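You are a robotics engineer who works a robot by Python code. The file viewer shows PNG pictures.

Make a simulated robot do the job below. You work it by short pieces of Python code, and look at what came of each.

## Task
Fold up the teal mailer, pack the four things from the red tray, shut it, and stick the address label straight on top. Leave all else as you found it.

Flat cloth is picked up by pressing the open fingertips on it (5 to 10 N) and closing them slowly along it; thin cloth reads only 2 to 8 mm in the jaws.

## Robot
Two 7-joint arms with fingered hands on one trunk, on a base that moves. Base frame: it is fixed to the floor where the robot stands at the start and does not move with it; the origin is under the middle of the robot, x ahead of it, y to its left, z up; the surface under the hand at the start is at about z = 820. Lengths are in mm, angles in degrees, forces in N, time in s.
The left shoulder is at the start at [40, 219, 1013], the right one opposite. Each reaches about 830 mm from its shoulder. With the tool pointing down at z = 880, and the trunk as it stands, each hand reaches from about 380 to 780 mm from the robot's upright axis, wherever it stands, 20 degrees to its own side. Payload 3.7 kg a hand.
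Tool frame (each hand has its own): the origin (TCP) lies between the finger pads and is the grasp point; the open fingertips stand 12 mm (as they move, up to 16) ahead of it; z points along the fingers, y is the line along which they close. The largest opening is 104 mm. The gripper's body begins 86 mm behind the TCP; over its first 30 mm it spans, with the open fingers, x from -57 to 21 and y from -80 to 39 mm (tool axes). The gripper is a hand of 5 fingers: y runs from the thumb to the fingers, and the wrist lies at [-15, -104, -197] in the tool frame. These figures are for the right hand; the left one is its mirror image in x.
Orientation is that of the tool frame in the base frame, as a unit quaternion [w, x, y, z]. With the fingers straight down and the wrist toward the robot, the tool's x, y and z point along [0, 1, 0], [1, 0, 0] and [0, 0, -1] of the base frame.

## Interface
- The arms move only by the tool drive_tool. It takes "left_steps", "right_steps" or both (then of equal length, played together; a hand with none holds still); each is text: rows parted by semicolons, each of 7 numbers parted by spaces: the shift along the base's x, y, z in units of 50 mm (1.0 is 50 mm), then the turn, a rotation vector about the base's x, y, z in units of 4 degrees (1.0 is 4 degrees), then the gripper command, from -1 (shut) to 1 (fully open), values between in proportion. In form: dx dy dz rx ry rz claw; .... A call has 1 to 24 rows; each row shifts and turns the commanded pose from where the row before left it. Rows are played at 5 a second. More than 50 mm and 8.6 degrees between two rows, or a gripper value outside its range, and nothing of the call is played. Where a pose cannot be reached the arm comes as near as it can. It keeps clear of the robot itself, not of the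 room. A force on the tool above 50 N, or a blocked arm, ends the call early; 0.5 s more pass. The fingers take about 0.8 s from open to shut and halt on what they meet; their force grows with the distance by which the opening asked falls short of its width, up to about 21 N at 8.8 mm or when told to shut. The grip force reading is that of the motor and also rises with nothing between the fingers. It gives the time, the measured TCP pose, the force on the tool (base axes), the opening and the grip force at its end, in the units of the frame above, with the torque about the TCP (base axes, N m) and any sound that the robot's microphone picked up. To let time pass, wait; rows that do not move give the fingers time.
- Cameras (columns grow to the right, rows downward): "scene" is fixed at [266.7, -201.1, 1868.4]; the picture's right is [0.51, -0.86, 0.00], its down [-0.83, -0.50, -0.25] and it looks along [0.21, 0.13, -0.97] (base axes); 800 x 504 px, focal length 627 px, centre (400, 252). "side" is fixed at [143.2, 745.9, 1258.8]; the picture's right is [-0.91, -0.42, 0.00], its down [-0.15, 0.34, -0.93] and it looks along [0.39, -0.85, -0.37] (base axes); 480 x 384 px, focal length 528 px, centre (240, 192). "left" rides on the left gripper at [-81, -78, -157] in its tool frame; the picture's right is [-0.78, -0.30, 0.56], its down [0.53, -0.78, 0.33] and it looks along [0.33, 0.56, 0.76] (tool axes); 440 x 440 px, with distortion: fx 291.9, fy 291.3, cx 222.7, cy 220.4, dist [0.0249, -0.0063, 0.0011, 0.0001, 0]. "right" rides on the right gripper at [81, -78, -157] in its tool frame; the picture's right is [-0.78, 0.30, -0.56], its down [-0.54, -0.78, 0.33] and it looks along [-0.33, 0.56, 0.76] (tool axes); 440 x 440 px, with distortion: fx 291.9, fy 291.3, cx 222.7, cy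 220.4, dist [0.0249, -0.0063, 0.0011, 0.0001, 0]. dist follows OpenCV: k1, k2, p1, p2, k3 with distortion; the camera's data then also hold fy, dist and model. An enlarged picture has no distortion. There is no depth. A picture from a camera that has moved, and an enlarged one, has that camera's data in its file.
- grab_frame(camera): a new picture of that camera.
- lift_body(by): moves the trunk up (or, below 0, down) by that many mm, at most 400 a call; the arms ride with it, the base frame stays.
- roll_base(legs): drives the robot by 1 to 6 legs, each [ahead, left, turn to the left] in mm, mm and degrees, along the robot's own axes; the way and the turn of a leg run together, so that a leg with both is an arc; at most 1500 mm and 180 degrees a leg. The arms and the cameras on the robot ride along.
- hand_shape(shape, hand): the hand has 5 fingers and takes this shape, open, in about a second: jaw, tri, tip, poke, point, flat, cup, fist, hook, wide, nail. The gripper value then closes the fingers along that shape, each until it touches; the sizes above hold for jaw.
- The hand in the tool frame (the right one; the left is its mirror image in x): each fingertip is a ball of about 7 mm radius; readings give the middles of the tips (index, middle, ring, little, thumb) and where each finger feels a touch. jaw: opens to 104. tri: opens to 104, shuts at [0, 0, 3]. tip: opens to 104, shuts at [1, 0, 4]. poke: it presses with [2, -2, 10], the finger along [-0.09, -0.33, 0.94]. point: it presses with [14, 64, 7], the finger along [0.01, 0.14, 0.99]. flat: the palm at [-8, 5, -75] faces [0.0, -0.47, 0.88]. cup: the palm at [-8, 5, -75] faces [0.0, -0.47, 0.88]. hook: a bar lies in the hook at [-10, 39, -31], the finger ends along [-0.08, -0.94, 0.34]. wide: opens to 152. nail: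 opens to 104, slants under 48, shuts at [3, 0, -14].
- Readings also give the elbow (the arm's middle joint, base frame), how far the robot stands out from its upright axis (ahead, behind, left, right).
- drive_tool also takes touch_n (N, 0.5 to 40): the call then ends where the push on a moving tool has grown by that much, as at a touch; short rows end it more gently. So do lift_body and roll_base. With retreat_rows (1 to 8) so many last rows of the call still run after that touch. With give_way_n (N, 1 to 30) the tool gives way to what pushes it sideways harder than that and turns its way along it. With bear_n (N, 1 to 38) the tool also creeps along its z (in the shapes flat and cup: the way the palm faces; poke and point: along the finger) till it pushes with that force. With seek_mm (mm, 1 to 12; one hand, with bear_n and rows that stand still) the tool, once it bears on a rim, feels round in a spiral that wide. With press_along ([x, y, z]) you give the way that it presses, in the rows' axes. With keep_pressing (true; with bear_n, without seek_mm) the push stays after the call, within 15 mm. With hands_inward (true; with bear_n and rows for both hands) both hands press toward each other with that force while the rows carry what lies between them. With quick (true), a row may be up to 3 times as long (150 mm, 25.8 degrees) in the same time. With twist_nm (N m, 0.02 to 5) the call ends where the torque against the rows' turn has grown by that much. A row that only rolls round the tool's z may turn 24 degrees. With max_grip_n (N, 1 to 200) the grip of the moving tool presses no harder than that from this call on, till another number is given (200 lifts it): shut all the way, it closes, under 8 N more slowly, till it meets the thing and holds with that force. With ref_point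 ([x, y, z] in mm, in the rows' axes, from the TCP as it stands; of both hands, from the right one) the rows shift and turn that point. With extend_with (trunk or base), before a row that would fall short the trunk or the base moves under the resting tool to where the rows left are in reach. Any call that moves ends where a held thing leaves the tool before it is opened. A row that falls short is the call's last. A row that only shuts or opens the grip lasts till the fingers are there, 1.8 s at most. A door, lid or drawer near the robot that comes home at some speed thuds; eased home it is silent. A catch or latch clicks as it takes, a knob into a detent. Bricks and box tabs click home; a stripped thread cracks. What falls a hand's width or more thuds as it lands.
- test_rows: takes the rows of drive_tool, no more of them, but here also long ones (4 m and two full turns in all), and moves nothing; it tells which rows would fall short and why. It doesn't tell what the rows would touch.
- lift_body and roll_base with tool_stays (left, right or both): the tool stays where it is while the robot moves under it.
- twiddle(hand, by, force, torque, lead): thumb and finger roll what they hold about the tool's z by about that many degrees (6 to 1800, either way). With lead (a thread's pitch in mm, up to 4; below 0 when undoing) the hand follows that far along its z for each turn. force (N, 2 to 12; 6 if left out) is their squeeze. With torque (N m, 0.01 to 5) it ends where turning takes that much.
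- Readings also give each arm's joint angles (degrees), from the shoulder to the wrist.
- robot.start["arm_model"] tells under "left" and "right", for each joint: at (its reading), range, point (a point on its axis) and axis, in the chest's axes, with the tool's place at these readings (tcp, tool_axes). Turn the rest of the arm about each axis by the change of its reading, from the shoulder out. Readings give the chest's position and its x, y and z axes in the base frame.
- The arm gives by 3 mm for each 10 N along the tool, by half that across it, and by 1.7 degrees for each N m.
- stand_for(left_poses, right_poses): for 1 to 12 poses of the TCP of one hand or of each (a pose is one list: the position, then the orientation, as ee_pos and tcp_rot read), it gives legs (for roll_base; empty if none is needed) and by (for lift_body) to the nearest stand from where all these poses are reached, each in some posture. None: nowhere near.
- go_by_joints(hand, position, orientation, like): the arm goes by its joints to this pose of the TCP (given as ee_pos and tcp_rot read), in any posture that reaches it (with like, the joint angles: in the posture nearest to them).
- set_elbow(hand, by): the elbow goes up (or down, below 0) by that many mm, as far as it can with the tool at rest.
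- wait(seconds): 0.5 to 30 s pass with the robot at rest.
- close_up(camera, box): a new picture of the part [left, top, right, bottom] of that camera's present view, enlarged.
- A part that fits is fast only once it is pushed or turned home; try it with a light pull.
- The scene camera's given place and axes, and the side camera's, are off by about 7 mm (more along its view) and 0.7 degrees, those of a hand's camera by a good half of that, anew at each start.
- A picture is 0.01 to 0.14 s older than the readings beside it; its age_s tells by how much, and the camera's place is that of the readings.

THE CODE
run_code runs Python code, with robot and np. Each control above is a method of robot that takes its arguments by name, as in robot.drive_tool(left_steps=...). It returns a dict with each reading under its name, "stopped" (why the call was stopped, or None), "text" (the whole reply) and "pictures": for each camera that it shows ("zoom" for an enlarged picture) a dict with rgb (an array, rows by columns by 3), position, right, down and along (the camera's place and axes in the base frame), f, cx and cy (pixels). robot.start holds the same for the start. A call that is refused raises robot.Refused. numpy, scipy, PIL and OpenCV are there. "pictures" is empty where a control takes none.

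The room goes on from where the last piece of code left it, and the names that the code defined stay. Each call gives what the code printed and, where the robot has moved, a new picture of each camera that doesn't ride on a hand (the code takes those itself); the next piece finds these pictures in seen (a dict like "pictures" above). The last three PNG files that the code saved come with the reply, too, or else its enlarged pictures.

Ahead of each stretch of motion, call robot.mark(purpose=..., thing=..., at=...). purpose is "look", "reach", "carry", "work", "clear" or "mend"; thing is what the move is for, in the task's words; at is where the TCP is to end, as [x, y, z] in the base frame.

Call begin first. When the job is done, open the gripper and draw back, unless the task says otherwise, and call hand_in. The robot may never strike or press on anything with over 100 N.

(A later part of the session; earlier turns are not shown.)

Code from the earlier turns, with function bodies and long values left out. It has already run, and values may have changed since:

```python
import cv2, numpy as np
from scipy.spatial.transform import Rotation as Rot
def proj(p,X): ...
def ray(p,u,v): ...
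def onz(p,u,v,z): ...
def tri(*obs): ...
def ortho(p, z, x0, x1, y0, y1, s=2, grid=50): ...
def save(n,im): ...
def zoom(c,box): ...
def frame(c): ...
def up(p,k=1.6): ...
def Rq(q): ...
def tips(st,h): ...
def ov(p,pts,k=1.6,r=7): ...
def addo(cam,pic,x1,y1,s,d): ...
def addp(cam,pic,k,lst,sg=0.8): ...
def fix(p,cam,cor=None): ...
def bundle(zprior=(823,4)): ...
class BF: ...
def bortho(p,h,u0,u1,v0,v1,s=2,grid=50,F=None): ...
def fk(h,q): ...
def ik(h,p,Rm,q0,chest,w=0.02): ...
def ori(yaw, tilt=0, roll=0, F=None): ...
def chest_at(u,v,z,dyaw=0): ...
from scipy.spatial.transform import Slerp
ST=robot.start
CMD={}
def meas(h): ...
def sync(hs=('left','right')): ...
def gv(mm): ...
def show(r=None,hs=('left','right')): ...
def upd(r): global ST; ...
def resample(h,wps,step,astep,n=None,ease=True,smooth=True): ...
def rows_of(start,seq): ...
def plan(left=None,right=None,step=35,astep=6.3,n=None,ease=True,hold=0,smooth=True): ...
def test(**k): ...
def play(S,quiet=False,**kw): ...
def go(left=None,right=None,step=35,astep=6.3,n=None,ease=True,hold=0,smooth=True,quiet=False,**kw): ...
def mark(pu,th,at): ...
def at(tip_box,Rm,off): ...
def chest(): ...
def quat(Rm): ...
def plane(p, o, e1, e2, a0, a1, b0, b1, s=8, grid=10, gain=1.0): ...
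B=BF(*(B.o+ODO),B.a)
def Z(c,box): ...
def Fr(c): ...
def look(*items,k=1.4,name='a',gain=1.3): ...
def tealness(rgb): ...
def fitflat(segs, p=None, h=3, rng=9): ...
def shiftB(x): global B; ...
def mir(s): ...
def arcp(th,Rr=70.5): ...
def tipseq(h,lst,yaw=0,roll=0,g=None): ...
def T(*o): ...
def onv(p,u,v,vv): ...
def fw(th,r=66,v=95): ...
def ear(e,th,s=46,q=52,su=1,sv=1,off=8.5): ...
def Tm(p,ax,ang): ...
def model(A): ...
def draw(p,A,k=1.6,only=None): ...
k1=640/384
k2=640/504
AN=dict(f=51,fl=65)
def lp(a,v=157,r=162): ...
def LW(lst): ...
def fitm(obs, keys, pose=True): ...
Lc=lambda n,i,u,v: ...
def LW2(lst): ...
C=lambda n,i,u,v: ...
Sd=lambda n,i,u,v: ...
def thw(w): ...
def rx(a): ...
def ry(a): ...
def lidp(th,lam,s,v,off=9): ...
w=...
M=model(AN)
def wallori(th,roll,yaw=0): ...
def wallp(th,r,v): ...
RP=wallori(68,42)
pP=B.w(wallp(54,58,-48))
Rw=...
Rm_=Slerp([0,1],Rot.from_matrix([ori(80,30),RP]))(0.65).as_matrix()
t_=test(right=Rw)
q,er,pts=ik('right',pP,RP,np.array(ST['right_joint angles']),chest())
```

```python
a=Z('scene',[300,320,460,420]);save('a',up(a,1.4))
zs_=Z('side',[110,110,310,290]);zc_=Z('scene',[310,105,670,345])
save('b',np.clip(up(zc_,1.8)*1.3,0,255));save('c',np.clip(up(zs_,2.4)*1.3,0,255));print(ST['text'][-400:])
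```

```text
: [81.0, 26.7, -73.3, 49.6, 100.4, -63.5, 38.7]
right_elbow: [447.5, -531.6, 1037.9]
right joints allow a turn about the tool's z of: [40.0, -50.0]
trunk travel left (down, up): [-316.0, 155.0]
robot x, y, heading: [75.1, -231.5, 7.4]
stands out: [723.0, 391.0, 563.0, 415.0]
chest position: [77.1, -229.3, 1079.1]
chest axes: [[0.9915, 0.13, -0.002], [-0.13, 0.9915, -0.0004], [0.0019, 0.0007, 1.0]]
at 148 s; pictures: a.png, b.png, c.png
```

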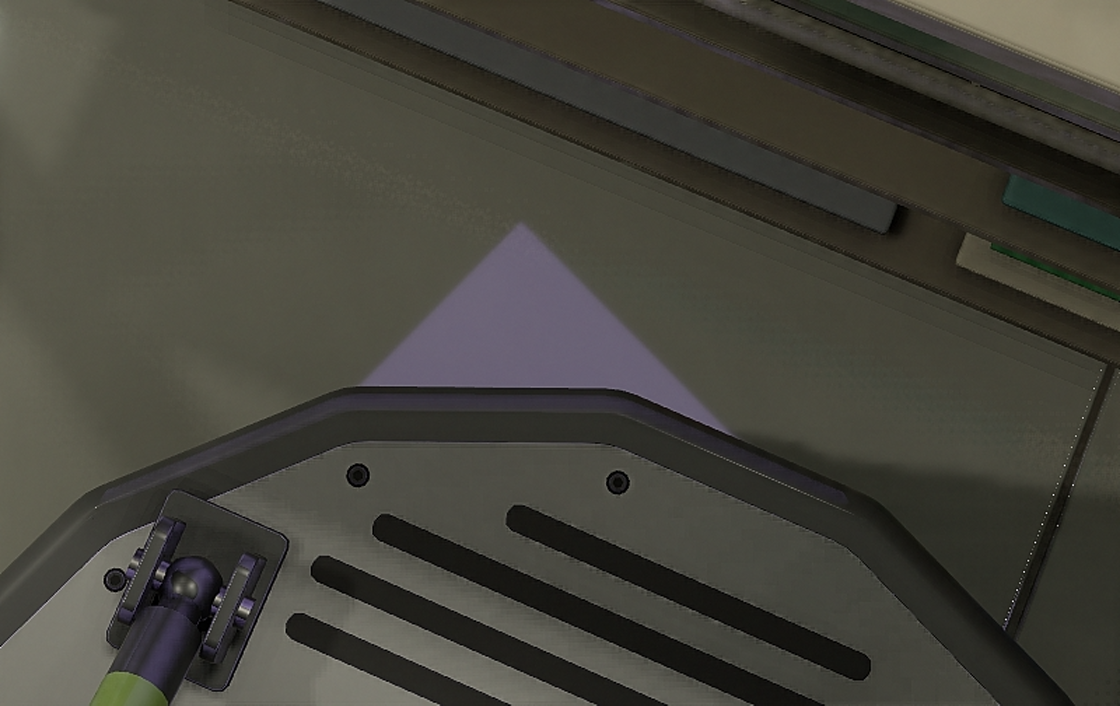

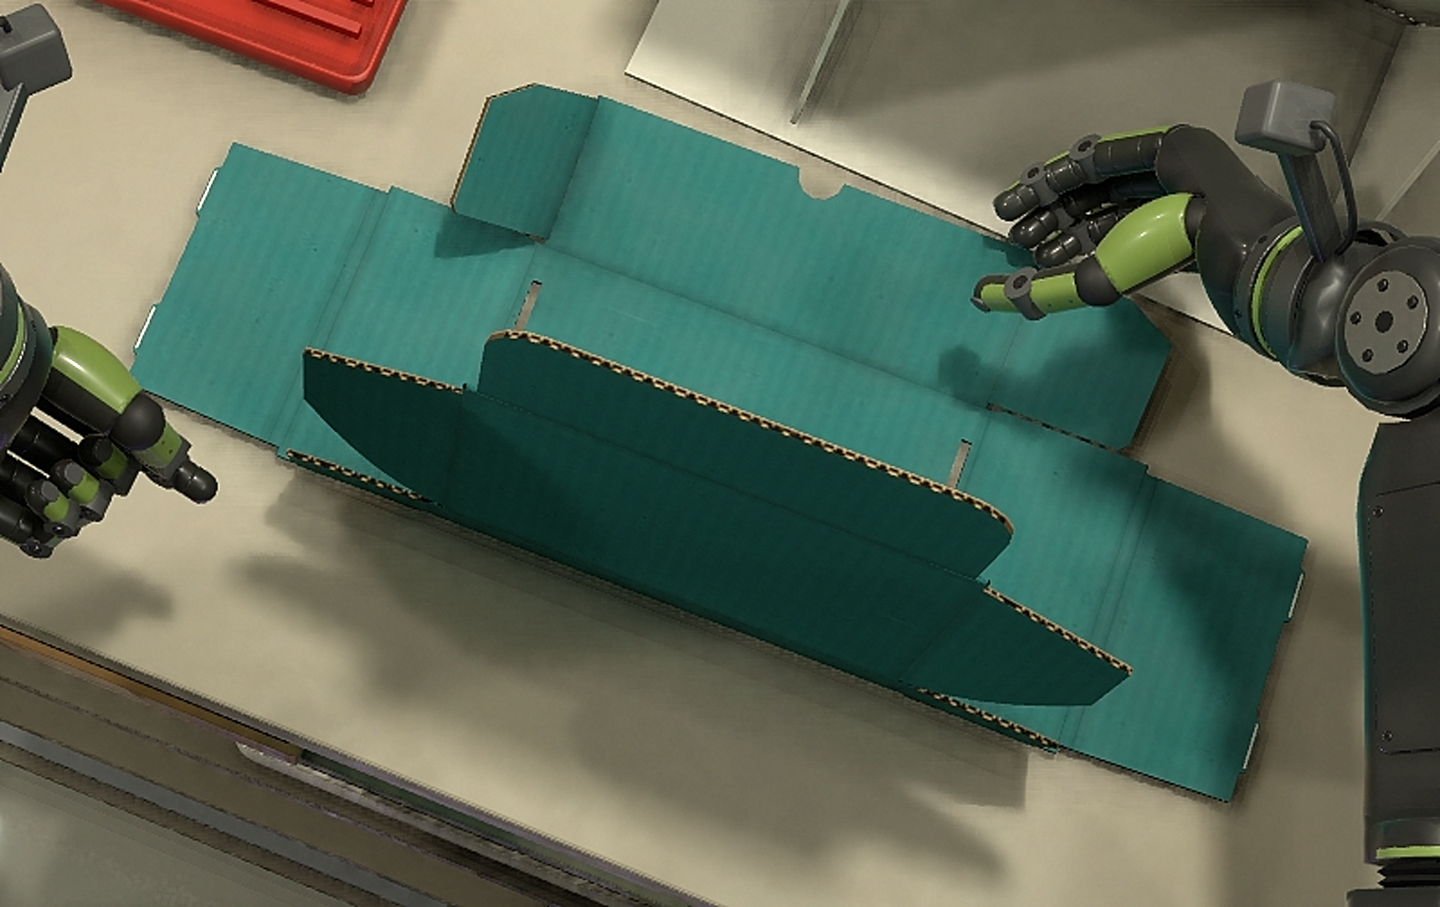

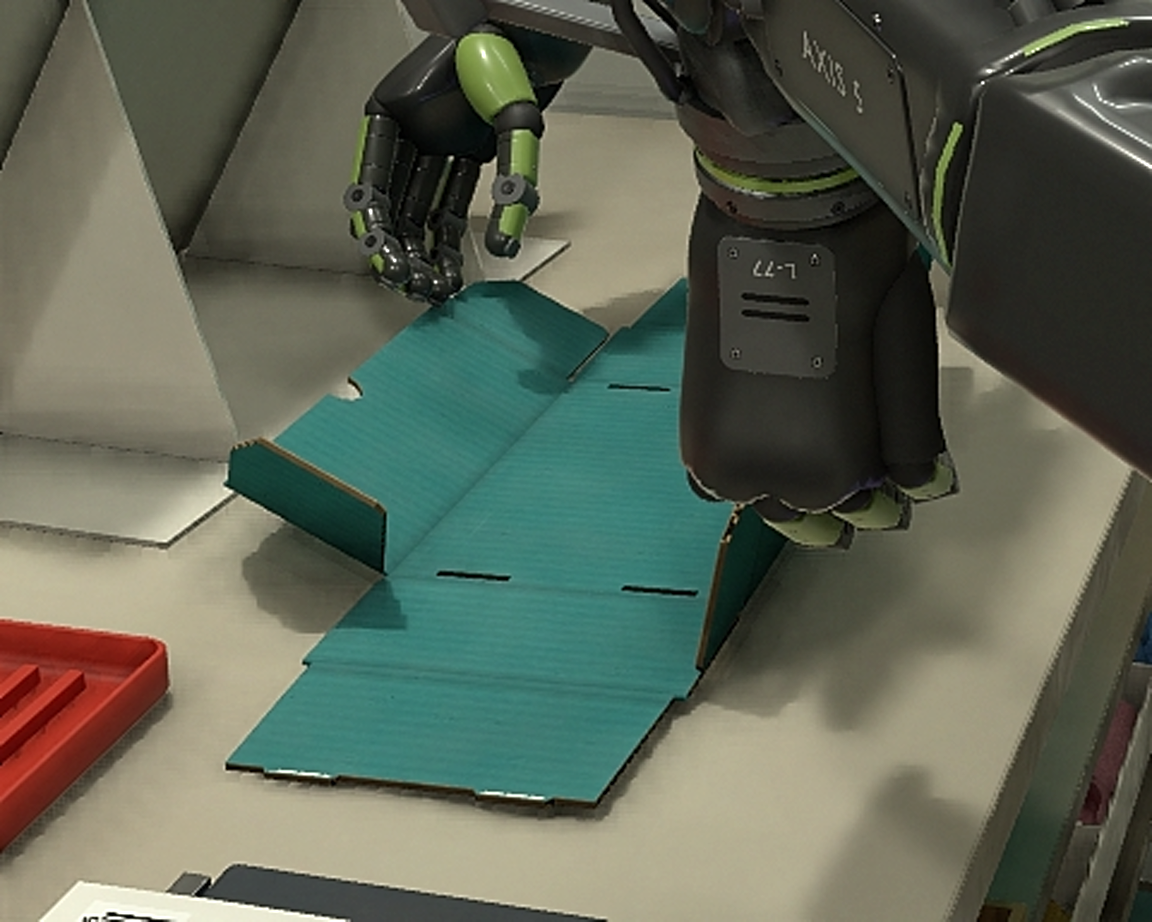

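```python
sync(['right'])
mark('mend','front wall of the teal mailer',CMD['right'][0]+B.R@[4,4,24])
go(right=[(CMD['right'][0]+B.R@[4,4,24],RP,50)],n=4,hold=2);sync(['right'])
zs_=Z('side',[110,110,310,290]);zc_=Z('scene',[310,105,670,345])
save('b',np.clip(up(zc_,1.8)*1.3,0,255));save('c',np.clip(up(zs_,2.4)*1.3,0,255))
```

```text
t 150.0 stopped None {'left_mean force': [0.03, -0.14, -0.07], 'right_mean force': [0.02, 0.12, 0.2]}
  right tcp [122.6 -77.9  93.2] err [ 0.6 -2.2 -1.1] F [-0.8  0.1 -0.1] w 49.5 gf 0.0 elbow [-202. -315.  231.] q [ 83.  26. -73.  49. 100. -65.  40.]
    tips [[152.6, -70.3, 81.7], [148.5, -83.0, 71.7], [146.3, -98.6, 64.0], [146.8, -117.1, 62.3], [90.9, -77.2, 103.1]]
at 150 s; pictures: scene, side, b.png, c.png
```

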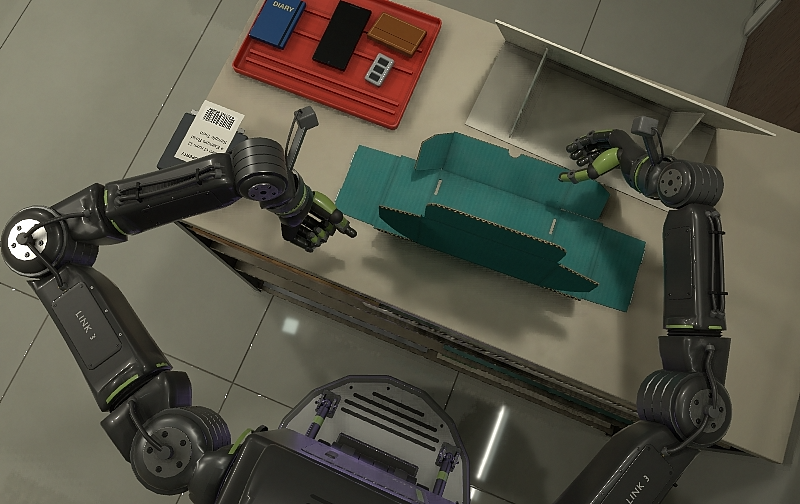

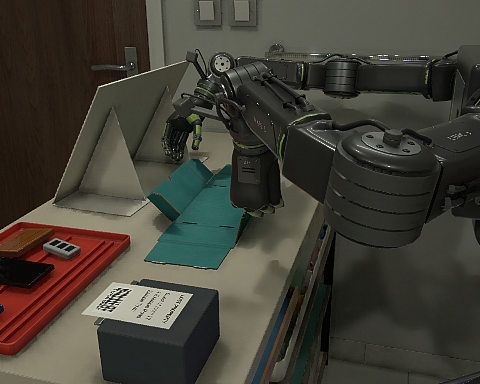

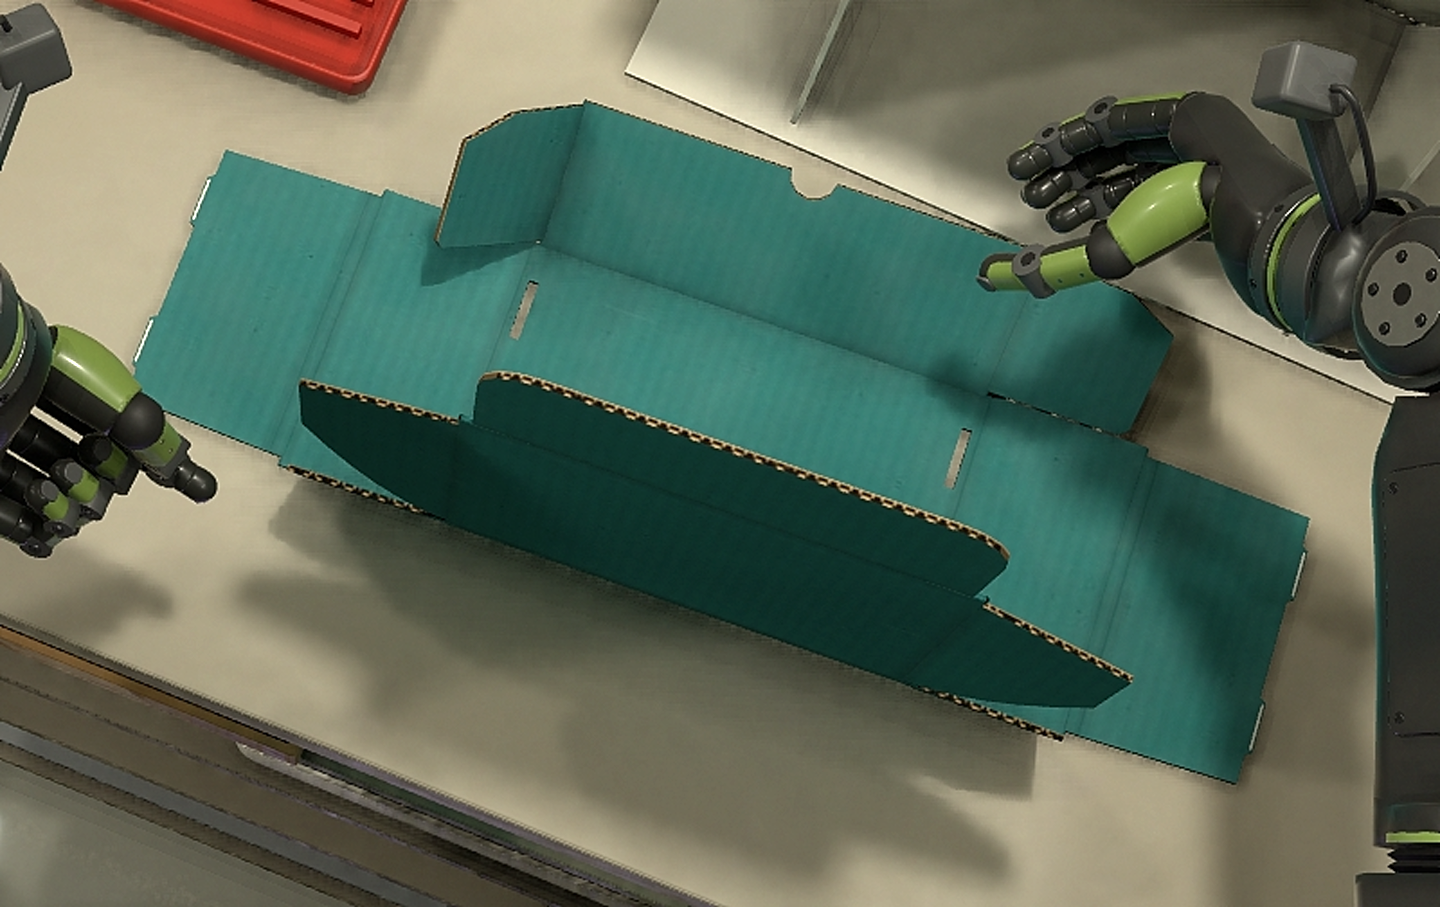

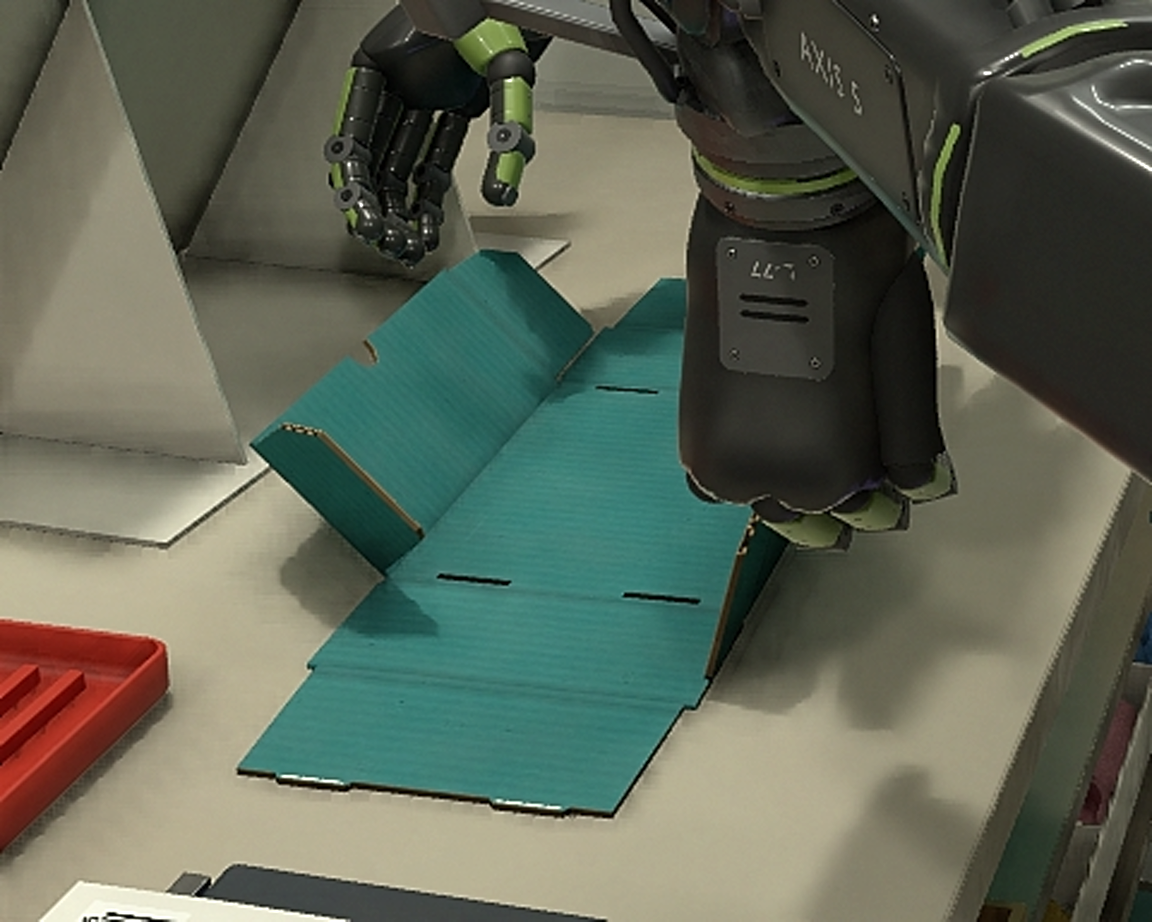

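```python
C=lambda n,i,u,v:(zc_,1.8,n,i,u,v);Sd=lambda n,i,u,v:(zs_,2.4,n,i,u,v)
fitm([C('il',1,225,151),C('ir',2,1237,783),C('ir',1,1309,518),C('br',3,1062,738),C('lid',2,987,599),C('lid',1,461,417),C('wl',5,301,381),C('wr',5,1132,680),C('bl',3,284,467),C('fr',3,1172,336),C('f',1,585,100),C('fl',3,464,140),
 Sd('il',1,238,769),Sd('il',2,614,813),Sd('bl',3,736,556),Sd('f',1,250,444),Sd('fl',3,320,432),Sd('fl',4,421,532)],['b','lid','wl','wr','f','fl','bl','br'])
show();print(B.o,B.a)
```

```text
shift [-3.6  6.3  4.3] {'b': 72.3, 'lid': 21.2, 'wl': 2.9, 'wr': -0.7, 'f': 43.9, 'fl': 50.4, 'bl': 2.5, 'br': 2.2} res [-0.4, 0.1, -1.9, -0.0, -1.6, -0.0, 0.1, 0.0, 0.4, 0.0, 1.1, 0.4, 0.3, 0.1, 0.9, 0.2, 1.9, -0.0, -0.1, 0.4, -0.3, 0.3, 0.1, 0.8, -0.6, 1.1, -0.7, 1.2, 0.6, -0.4, -0.6, -0.3, 0.1, 0.7, -1.1, -1.0]
t 150.0 stopped None {'left_mean force': [0.03, -0.14, -0.07], 'right_mean force': [0.02, 0.12, 0.2]}
  left tcp [-122.9  201.2  113.3] err [-0.2 -1.1  0.7] F [-0.9 -1.1  0.2] w 0.0 gf 0.0 elbow [-306.  536.  271.] q [ 92.  63. -83. 116. 107. -83. 142.]
    tips [[-120.0, 199.0, 110.1], [-127.9, 239.1, 143.5], [-144.4, 245.4, 150.5], [-156.2, 250.7, 155.9], [-114.5, 232.7, 139.0]]
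  right tcp [119.5 -93.4  93.2] err [0. 0. 0.] F [-0.8  0.1 -0.1] w 49.5 gf 0.0 elbow [-222. -306.  231.] q [ 83.  26. -73.  49. 100. -65.  40.]
    tips [[150.0, -88.1, 81.7], [144.9, -100.4, 71.7], [141.6, -115.8, 64.0], [140.7, -134.3, 62.3], [87.9, -90.3, 103.1]]
[ 611.7 -186.1  818.3] 10.578405254976808
at 150 s; pictures: none, as the robot has not moved
```

```python
RP=wallori(64,42)
Rw=[(B.w([121,-68,66]),RP,50),(B.w([111,-50,49]),RP,46)]
t_=test(right=Rw)
if not any('short' in k for k in t_):
    mark('reach','front wall of the teal mailer',Rw[-1][0])
    go(right=Rw,step=15)
    go(right=[(B.w([108,-50,51]),RP,0)],n=4,hold=2)
    look(('right',[60,60,400,400]),('side',[110,110,310,290]))
```

```text
3 rows: every row is in reach
right fingertips at the last pose, as now bent (base frame): [[756.0, -201.0, 855.0], [754.0, -215.0, 845.0], [754.0, -230.0, 837.0], [758.0, -248.0, 836.0], [698.0, -218.0, 880.0]]
t 151.6 stopped None {}
  right tcp [109.3 -48.4  50.8] err [-1.7  1.6  1.8] F [ 0.4 -0.9  0. ] w 46.1 gf 0.2 elbow [-211. -273.  213.] q [ 80.  20. -72.  44. 100. -66.  37.]
    tips [[137.4, -41.9, 39.3], [132.3, -54.3, 28.4], [129.3, -67.8, 19.7], [130.2, -88.1, 19.8], [80.8, -46.3, 62.6]]
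t 154.4 stopped None {'left_mean force': [-0.01, -0.21, -0.21], 'right_mean force': [0.28, -0.07, -0.08], 'right_touch': [[6.1, 1.2, 4.1], [-9.1, -1.6, 0.9], [-26.4, -4.2, 0.1], None, [-0.3, -3.5, 2.3]]}
  right tcp [107.2 -48.8  52.5] err [-0.8  1.2  1.5] F [-0.6  0.  -0.8] w 0.1 gf 20.8 elbow [-212. -272.  211.] q [ 80.  20. -72.  45. 100. -66.  37.]
    tips [[112.6, -40.2, 50.6], [107.4, -55.9, 42.9], [99.9, -68.1, 35.3], [100.4, -88.2, 35.0], [100.9, -47.0, 54.6]]
at 154 s; pictures: scene, side, a.png
```

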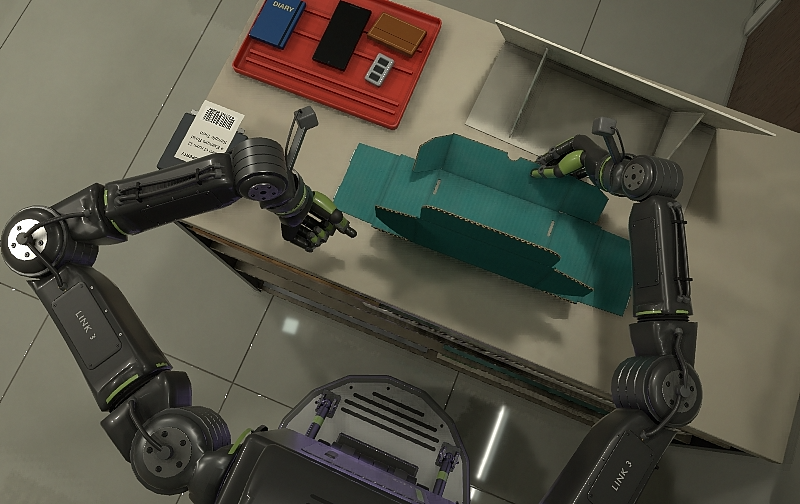

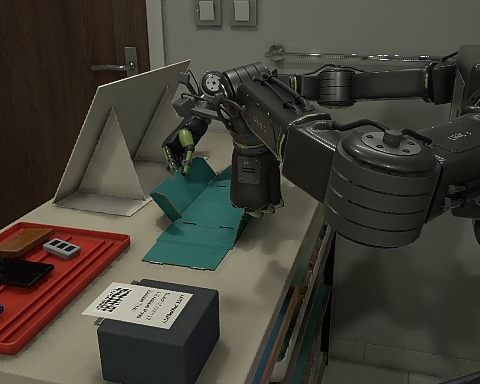

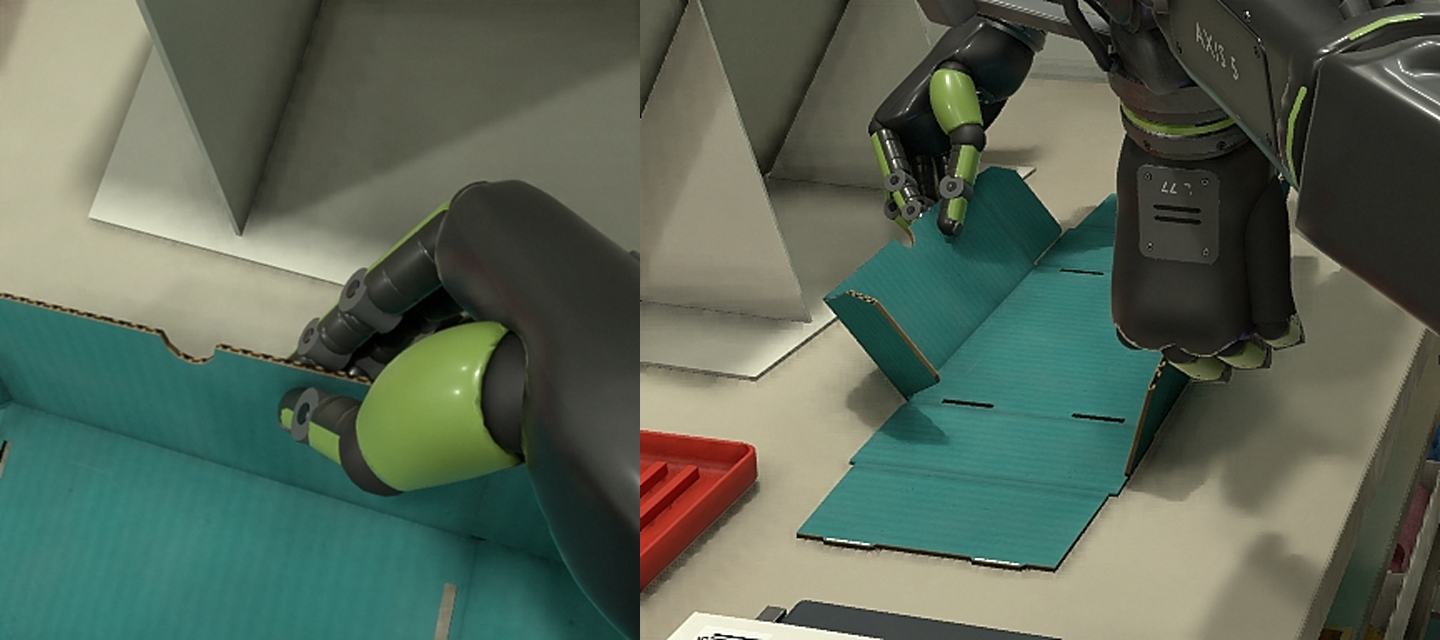

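```python
sync(['right'])
mark('work','front wall of the teal mailer',B.w([80,-49,64]))
Rw=[(B.w([98,-49,59]),wallori(73,42)),(B.w([88,-49,63.5]),wallori(83,42)),(B.w([79,-49,65]),wallori(92,42))]
go(right=Rw,step=12,astep=5,hold=2)
r=go(right=[(None,None)],n=6,bear_n=14,press_along=[0,0,-1],keep_pressing=True)
zs_=Z('side',[110,110,310,290]);zc_=Z('scene',[310,105,670,345]);AN.update(f=82)
save('a',np.hstack([draw(zs_,AN,k1),draw(zc_,AN,k2)[:640]]))
```

```text
t 156.5 stopped None {'left_mean force': [0.05, -0.07, 0.27], 'right_mean force': [0.02, -0.13, 0.04], 'right_touch': [[5.6, 2.8, 2.8], [-9.3, -1.5, 0.7], [-25.2, -6.1, -1.8], None, [-0.3, -2.0, 3.2]]}
  right tcp [ 78.5 -49.   65.2] err [-0.5  0.   0.2] F [-1.   0.1  0.1] w 0.1 gf 21.1 elbow [-269. -368.  197.] q [ 74.  39. -77.  84.  78. -37.  54.]
    tips [[83.6, -41.7, 64.5], [83.0, -56.0, 56.7], [78.0, -70.0, 46.8], [80.3, -88.3, 46.5], [72.0, -47.1, 64.2]]
t 157.9 stopped None {'left_mean force': [0.11, -0.01, 0.04], 'right_mean force': [2.98, -0.23, 7.23], 'right_touch': [[8.6, 5.2, 1.3], [-9.3, -1.5, 0.7], [-24.5, -7.7, -2.3], None, [2.3, -1.2, 3.0]]}
  right tcp [ 80.7 -51.   55.5] err [0. 0. 0.] F [ 4.1 -1.6 11.3] w 0.1 gf 21.0 elbow [-269. -365.  190.] q [ 73.  39. -76.  83.  78. -35.  53.]
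    tips [[87.6, -42.6, 56.9], [84.0, -57.5, 46.1], [79.6, -71.6, 37.9], [82.5, -90.2, 36.6], [76.5, -47.6, 57.6]]
at 158 s; pictures: scene, side, a.png
```

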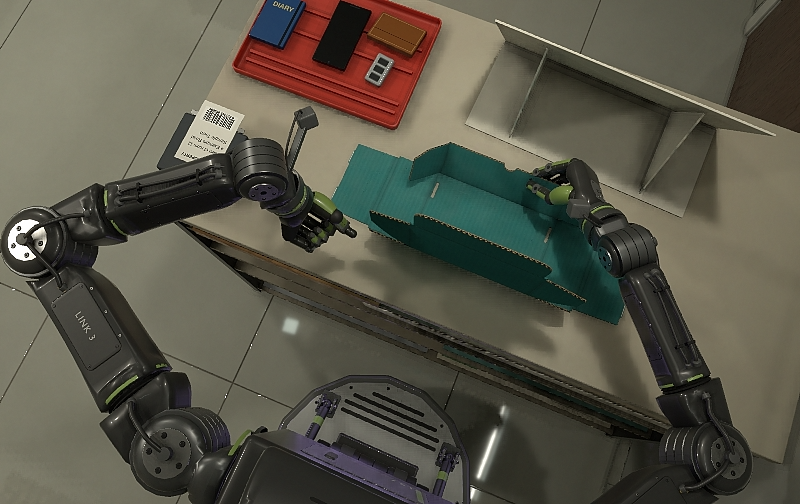

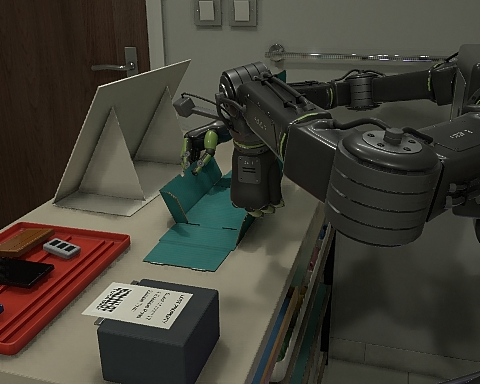

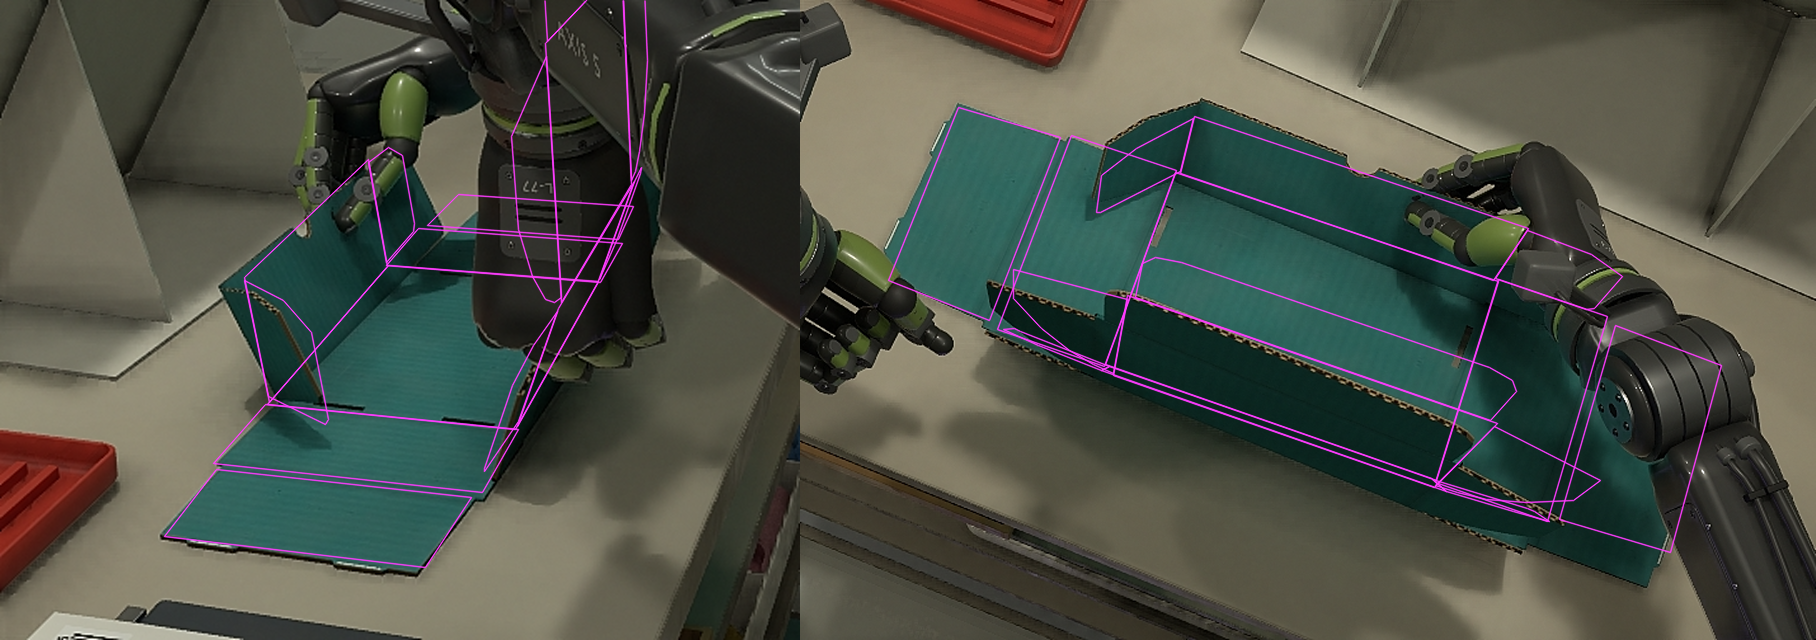

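```python
zs_=Z('side',[110,110,310,290]);zc_=Z('scene',[310,105,670,345]);zl_=Z('left',[0,0,440,440])
save('b',np.clip(up(zc_,1.8)*1.3,0,255));save('c',np.clip(up(zs_,2.4)*1.3,0,255));save('a',np.clip(up(zl_,1.8)*1.3,0,255))
```

```text
at 158 s; pictures: b.png, c.png, a.png
```

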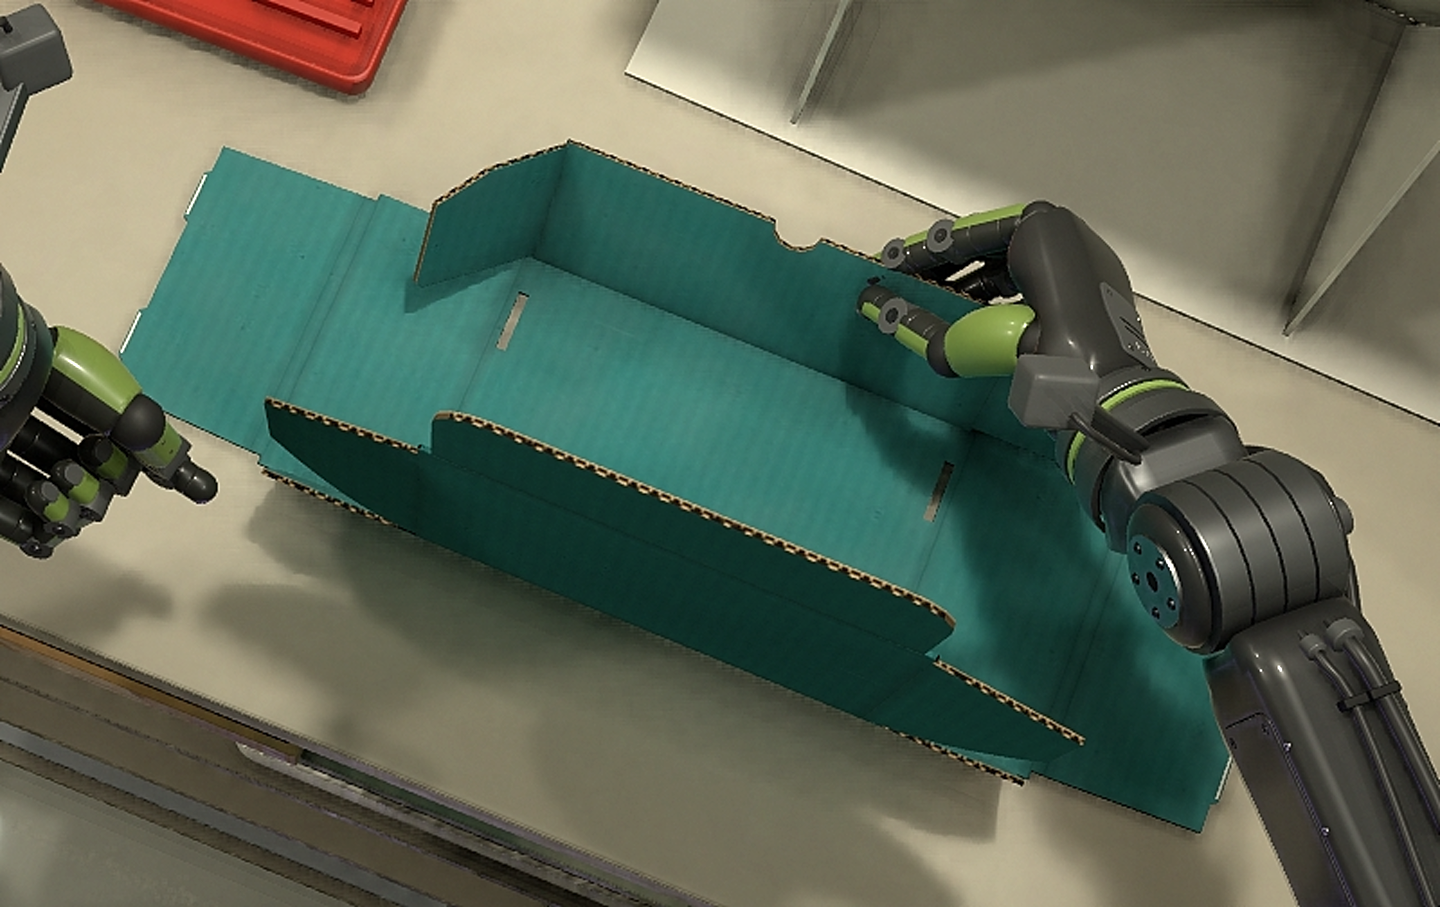

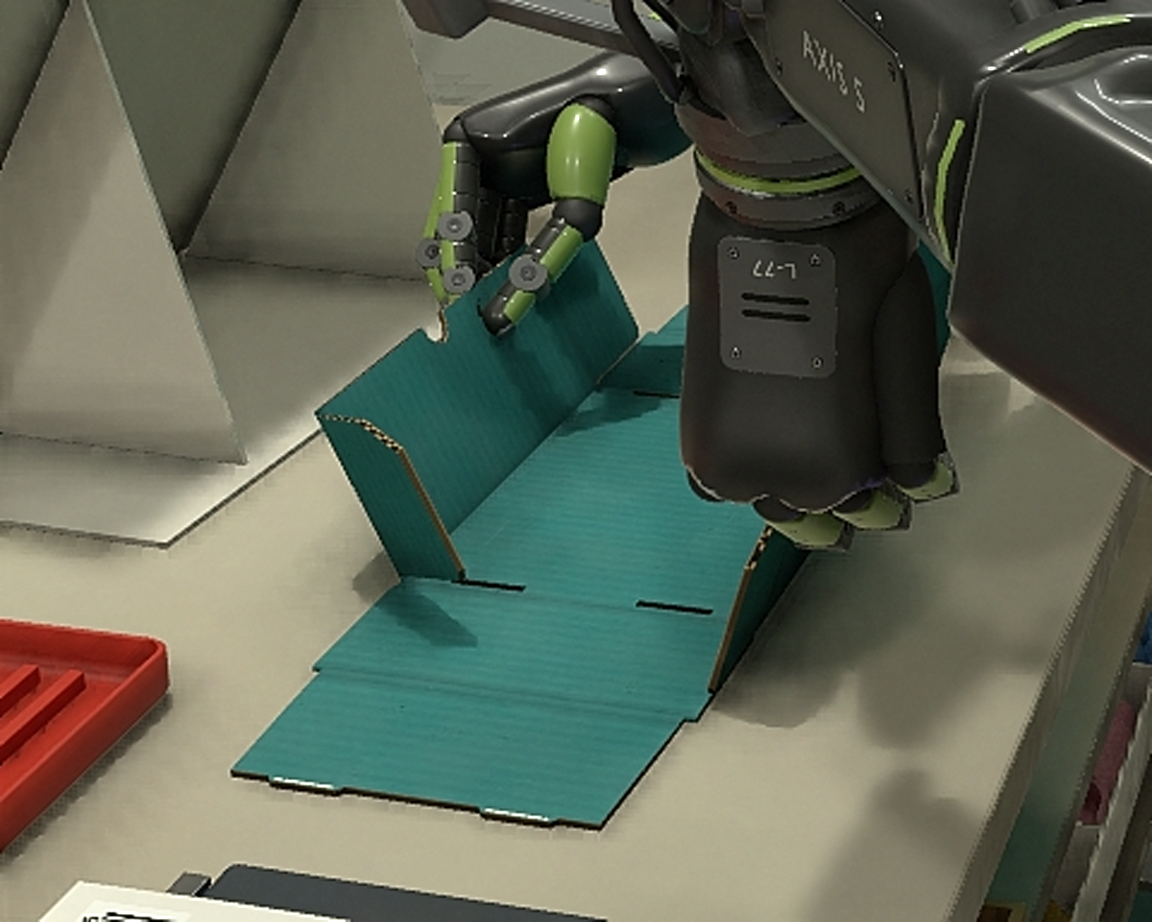

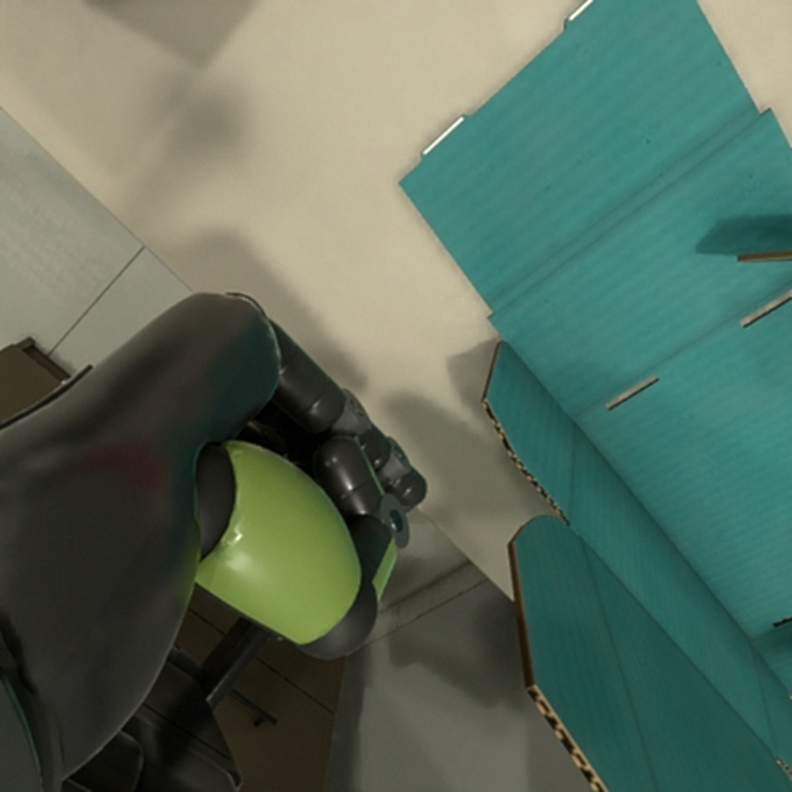

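```python
zs_=zs_;C=lambda n,i,u,v:(zc_,1.8,n,i,u,v);Sd=lambda n,i,u,v:(zs_,2.4,n,i,u,v)
fitm([C('il',1,223,148),C('ir',2,1200,832),C('br',3,1022,782),C('lid',2,936,658),C('lid',1,420,447),C('wl',5,266,400),C('wr',5,1083,742),C('bl',3,264,472),C('f',1,568,141),C('fl',3,433,203),C('ol',1,379,194),
 Sd('il',1,231,771),Sd('il',2,602,824),Sd('bl',3,748,568),Sd('f',1,316,413),Sd('fl',3,401,448),Sd('fl',4,462,574)],['b','lid','wl','wr','f','fl','bl','br'])
show();print(B.o,B.a)
```

```text
shift [-12.9   5.6  -3. ] {'b': 65.1, 'lid': 28.4, 'wl': 4.0, 'wr': 0.8, 'f': 64.3, 'fl': 50.2, 'bl': 6.6, 'br': 6.6} res [-0.6, -0.2, -1.3, 0.1, 0.0, 0.0, 0.5, -0.2, 1.3, 0.8, 0.7, 0.3, 0.2, 0.1, -0.4, -0.1, -0.2, 0.2, 0.4, 0.8, 0.2, 0.7, -0.1, 1.1, -0.6, 1.7, -0.2, 0.2, -0.3, -0.6, -0.4, 1.3, -0.4, -0.9]
t 157.9 stopped None {'left_mean force': [0.11, -0.01, 0.04], 'right_mean force': [2.98, -0.23, 7.23], 'right_touch': [[8.6, 5.2, 1.3], [-9.3, -1.5, 0.7], [-24.5, -7.7, -2.3], None, [2.3, -1.2, 3.0]]}
  left tcp [-120.5  189.1  113.4] err [-0.5 -1.4  0.8] F [ 0.5  0.7 -0.1] w 0.0 gf 0.1 elbow [-323.  513.  273.] q [ 92.  63. -83. 116. 106. -83. 142.]
    tips [[-117.6, 187.0, 110.2], [-127.6, 226.7, 143.6], [-144.3, 232.1, 150.6], [-156.4, 236.9, 156.0], [-113.8, 221.0, 139.1]]
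  right tcp [ 96.5 -51.6  55.5] err [0. 0. 0.] F [ 4.2 -1.4 11.3] w 0.1 gf 21.0 elbow [-236. -384.  190.] q [ 73.  39. -76.  83.  78. -35.  53.]
    tips [[103.0, -42.8, 56.9], [100.2, -57.8, 46.1], [96.5, -72.2, 37.9], [100.4, -90.7, 36.6], [92.2, -48.4, 57.6]]
[ 598.  -182.9  818.3] 7.530259021267076
at 158 s; pictures: none, as the robot has not moved
```

```python
sync(['left'])
def be(e,th,s=54,q=42,sv=1): return ear(e,th,s,q,-1,sv)
lst=[((-122,186,70),90,-56,0),((-112,170,38),90,-56,0),(be(2,66),90,-56,0),(be(20,73),90,-56,0),(be(45,74),86,-56,0),(be(70,73),78,-56,0),(be(92,70),70,-56,0),(be(114,67),64,-56,0)]
print(np.round([l[0] for l in lst]))
w=LW2(lst);t_=test(left=w)
if not any('short' in k for k in t_):
    mark('work','left back ear of the teal mailer',w[-1][0])
    go(left=w,step=20,hold=1);show(hs=['right'])
    look(('left',[100,100,440,440]),('scene',[330,110,560,300]))
```

```text
[[-122.  186.   70.]
 [-112.  170.   38.]
 [ -95.  165.   37.]
 [ -74.  164.   45.]
 [ -52.  155.   51.]
 [ -38.  137.   56.]
 [ -35.  117.   60.]
 [ -40.   97.   61.]]
10 rows: every row is in reach
left fingertips at the last pose, as now bent (base frame): [[546.0, -90.0, 878.0], [547.0, -49.0, 911.0], [533.0, -40.0, 917.0], [523.0, -32.0, 923.0], [560.0, -59.0, 906.0]]
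t 161.8 stopped None {'left_touch': [[-2.5, -2.9, 8.1], None, None, None, None], 'right_touch': [[8.1, 6.6, 0.2], [-8.7, -0.9, 0.0], [-25.3, -6.4, -2.5], None, [0.8, -1.6, 2.9]]}
  left tcp [-41.  101.1  63.2] err [-0.3  1.2  0.7] F [-0.4 -0.3 -1.5] w 0.0 gf 0.0 elbow [-214.  409.  248.] q [ 87.  36. -86.  85. 105. -85. 113.]
    tips [[-39.9, 97.5, 61.6], [-31.9, 138.3, 93.3], [-45.0, 150.1, 100.3], [-54.0, 159.4, 105.8], [-21.7, 127.5, 88.8]]
t 161.8 stopped None {'left_touch': [[-2.5, -2.9, 8.1], None, None, None, None], 'right_touch': [[8.1, 6.6, 0.2], [-8.7, -0.9, 0.0], [-25.3, -6.4, -2.5], None, [0.8, -1.6, 2.9]]}
  right tcp [ 97.3 -50.9  55.4] err [ 0.8  0.6 -0.1] F [ 4.1 -0.4 12.7] w 0.3 gf 21.1 elbow [-236. -384.  186.] q [ 73.  39. -76.  83.  78. -36.  53.]
    tips [[104.5, -41.9, 57.5], [101.0, -57.2, 45.9], [97.3, -71.5, 37.6], [101.3, -89.9, 36.2], [91.7, -49.2, 56.0]]
at 162 s; pictures: scene, side, a.png
```

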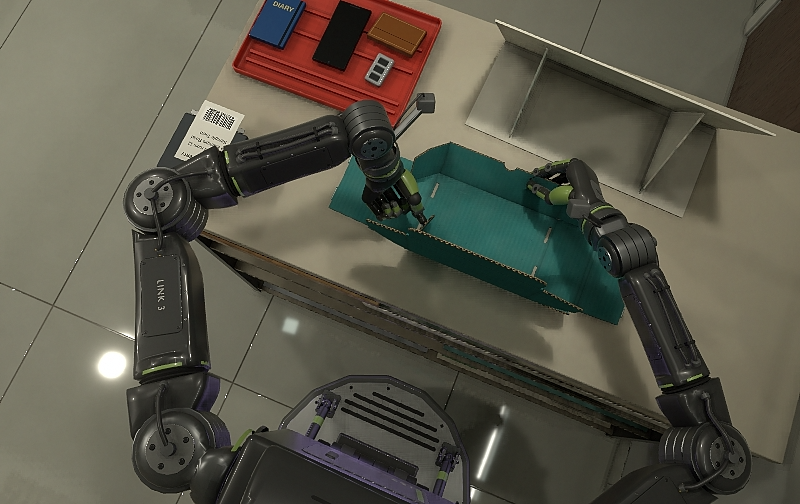

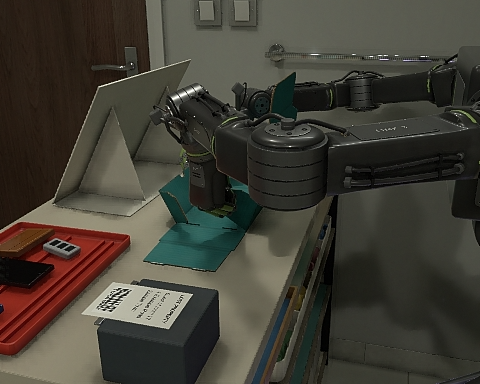

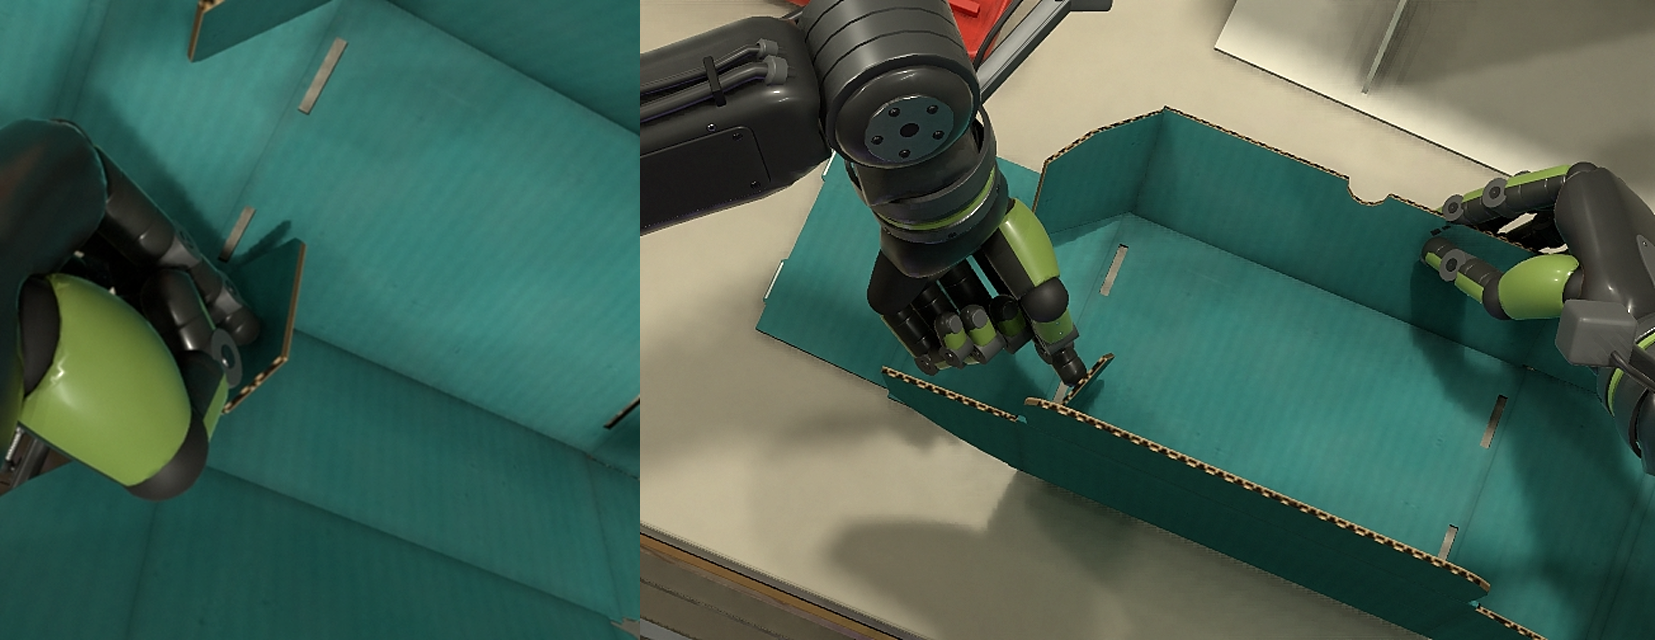

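```python
sync()
wL=LW2([(be(85,70),68,-56,0),((-25,165,62),75,-55,0),((10,240,62),85,-50,0),((36,292,40),90,-45,0),((36,292,16),90,-45,0)])
t_=test(left=wL)
if not any('short' in k for k in t_):
    mark('reach','left side wall of the teal mailer',wL[-1][0])
    go(left=wL,step=30)
    pR=CMD['right'][0].copy()
    mark('work','teal mailer',pR+B.R@[-17,0,43])
    go(right=[(pR+B.R@[-2,0,8],None),(pR+B.R@[-8,0,26],None),(pR+B.R@[-16,0,45],None)],step=12,hold=2)
    zs_=Z('side',[110,130,300,300]);zc_=Z('scene',[310,105,670,345]);AN.update(f=64,pitch=13,bl=60)
    save('a',np.hstack([draw(zs_,AN,k1),draw(zc_,AN,k2)[:640]]));zl_=Z('left',[60,60,440,440]);save('b',draw(zl_,AN,1.8))
```

```text
9 rows: every row is in reach
left fingertips at the last pose, as now bent (base frame): [[595.0, 112.0, 833.0], [579.0, 143.0, 872.0], [563.0, 144.0, 879.0], [551.0, 146.0, 885.0], [595.0, 141.0, 866.0]]
t 164.3 stopped None {'right_touch': [[7.0, 5.6, 0.0], [-9.3, -0.5, -0.1], [-24.6, -6.6, -3.1], None, [1.4, -1.5, 4.0]]}
  left tcp [ 33.7 294.3  17.2] err [ 0.2  0.1 -0.9] F [ 0.5  0.3 -0.3] w 0.0 gf 0.1 elbow [-258.  462.  247.] q [ 87.  48. -90.  73.  96. -83. 114.]
    tips [[37.4, 291.7, 17.1], [25.5, 325.4, 53.8], [8.5, 329.0, 61.5], [-3.7, 332.4, 67.5], [39.4, 321.0, 48.5]]
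t 165.8 stopped None {'left_mean force': [-0.13, -0.61, -0.15], 'right_mean force': [0.0, -0.23, -0.31], 'right_touch': [[5.8, 1.4, 3.1], [-9.5, -1.8, 0.9], [-26.8, -5.3, 0.4], None, [-0.5, -3.2, 3.2]]}
  right tcp [ 79.1 -49.7  90. ] err [ -2.2   1.3 -10.4] F [0.3 0.4 0.1] w 0.8 gf 20.8 elbow [-239. -396.  204.] q [ 76.  42. -75.  90.  76. -40.  58.]
    tips [[82.8, -41.9, 91.6], [82.7, -56.0, 80.6], [81.2, -69.6, 71.9], [83.1, -88.9, 71.3], [71.0, -48.8, 88.6]]
at 166 s; pictures: scene, side, a.png, b.png
```

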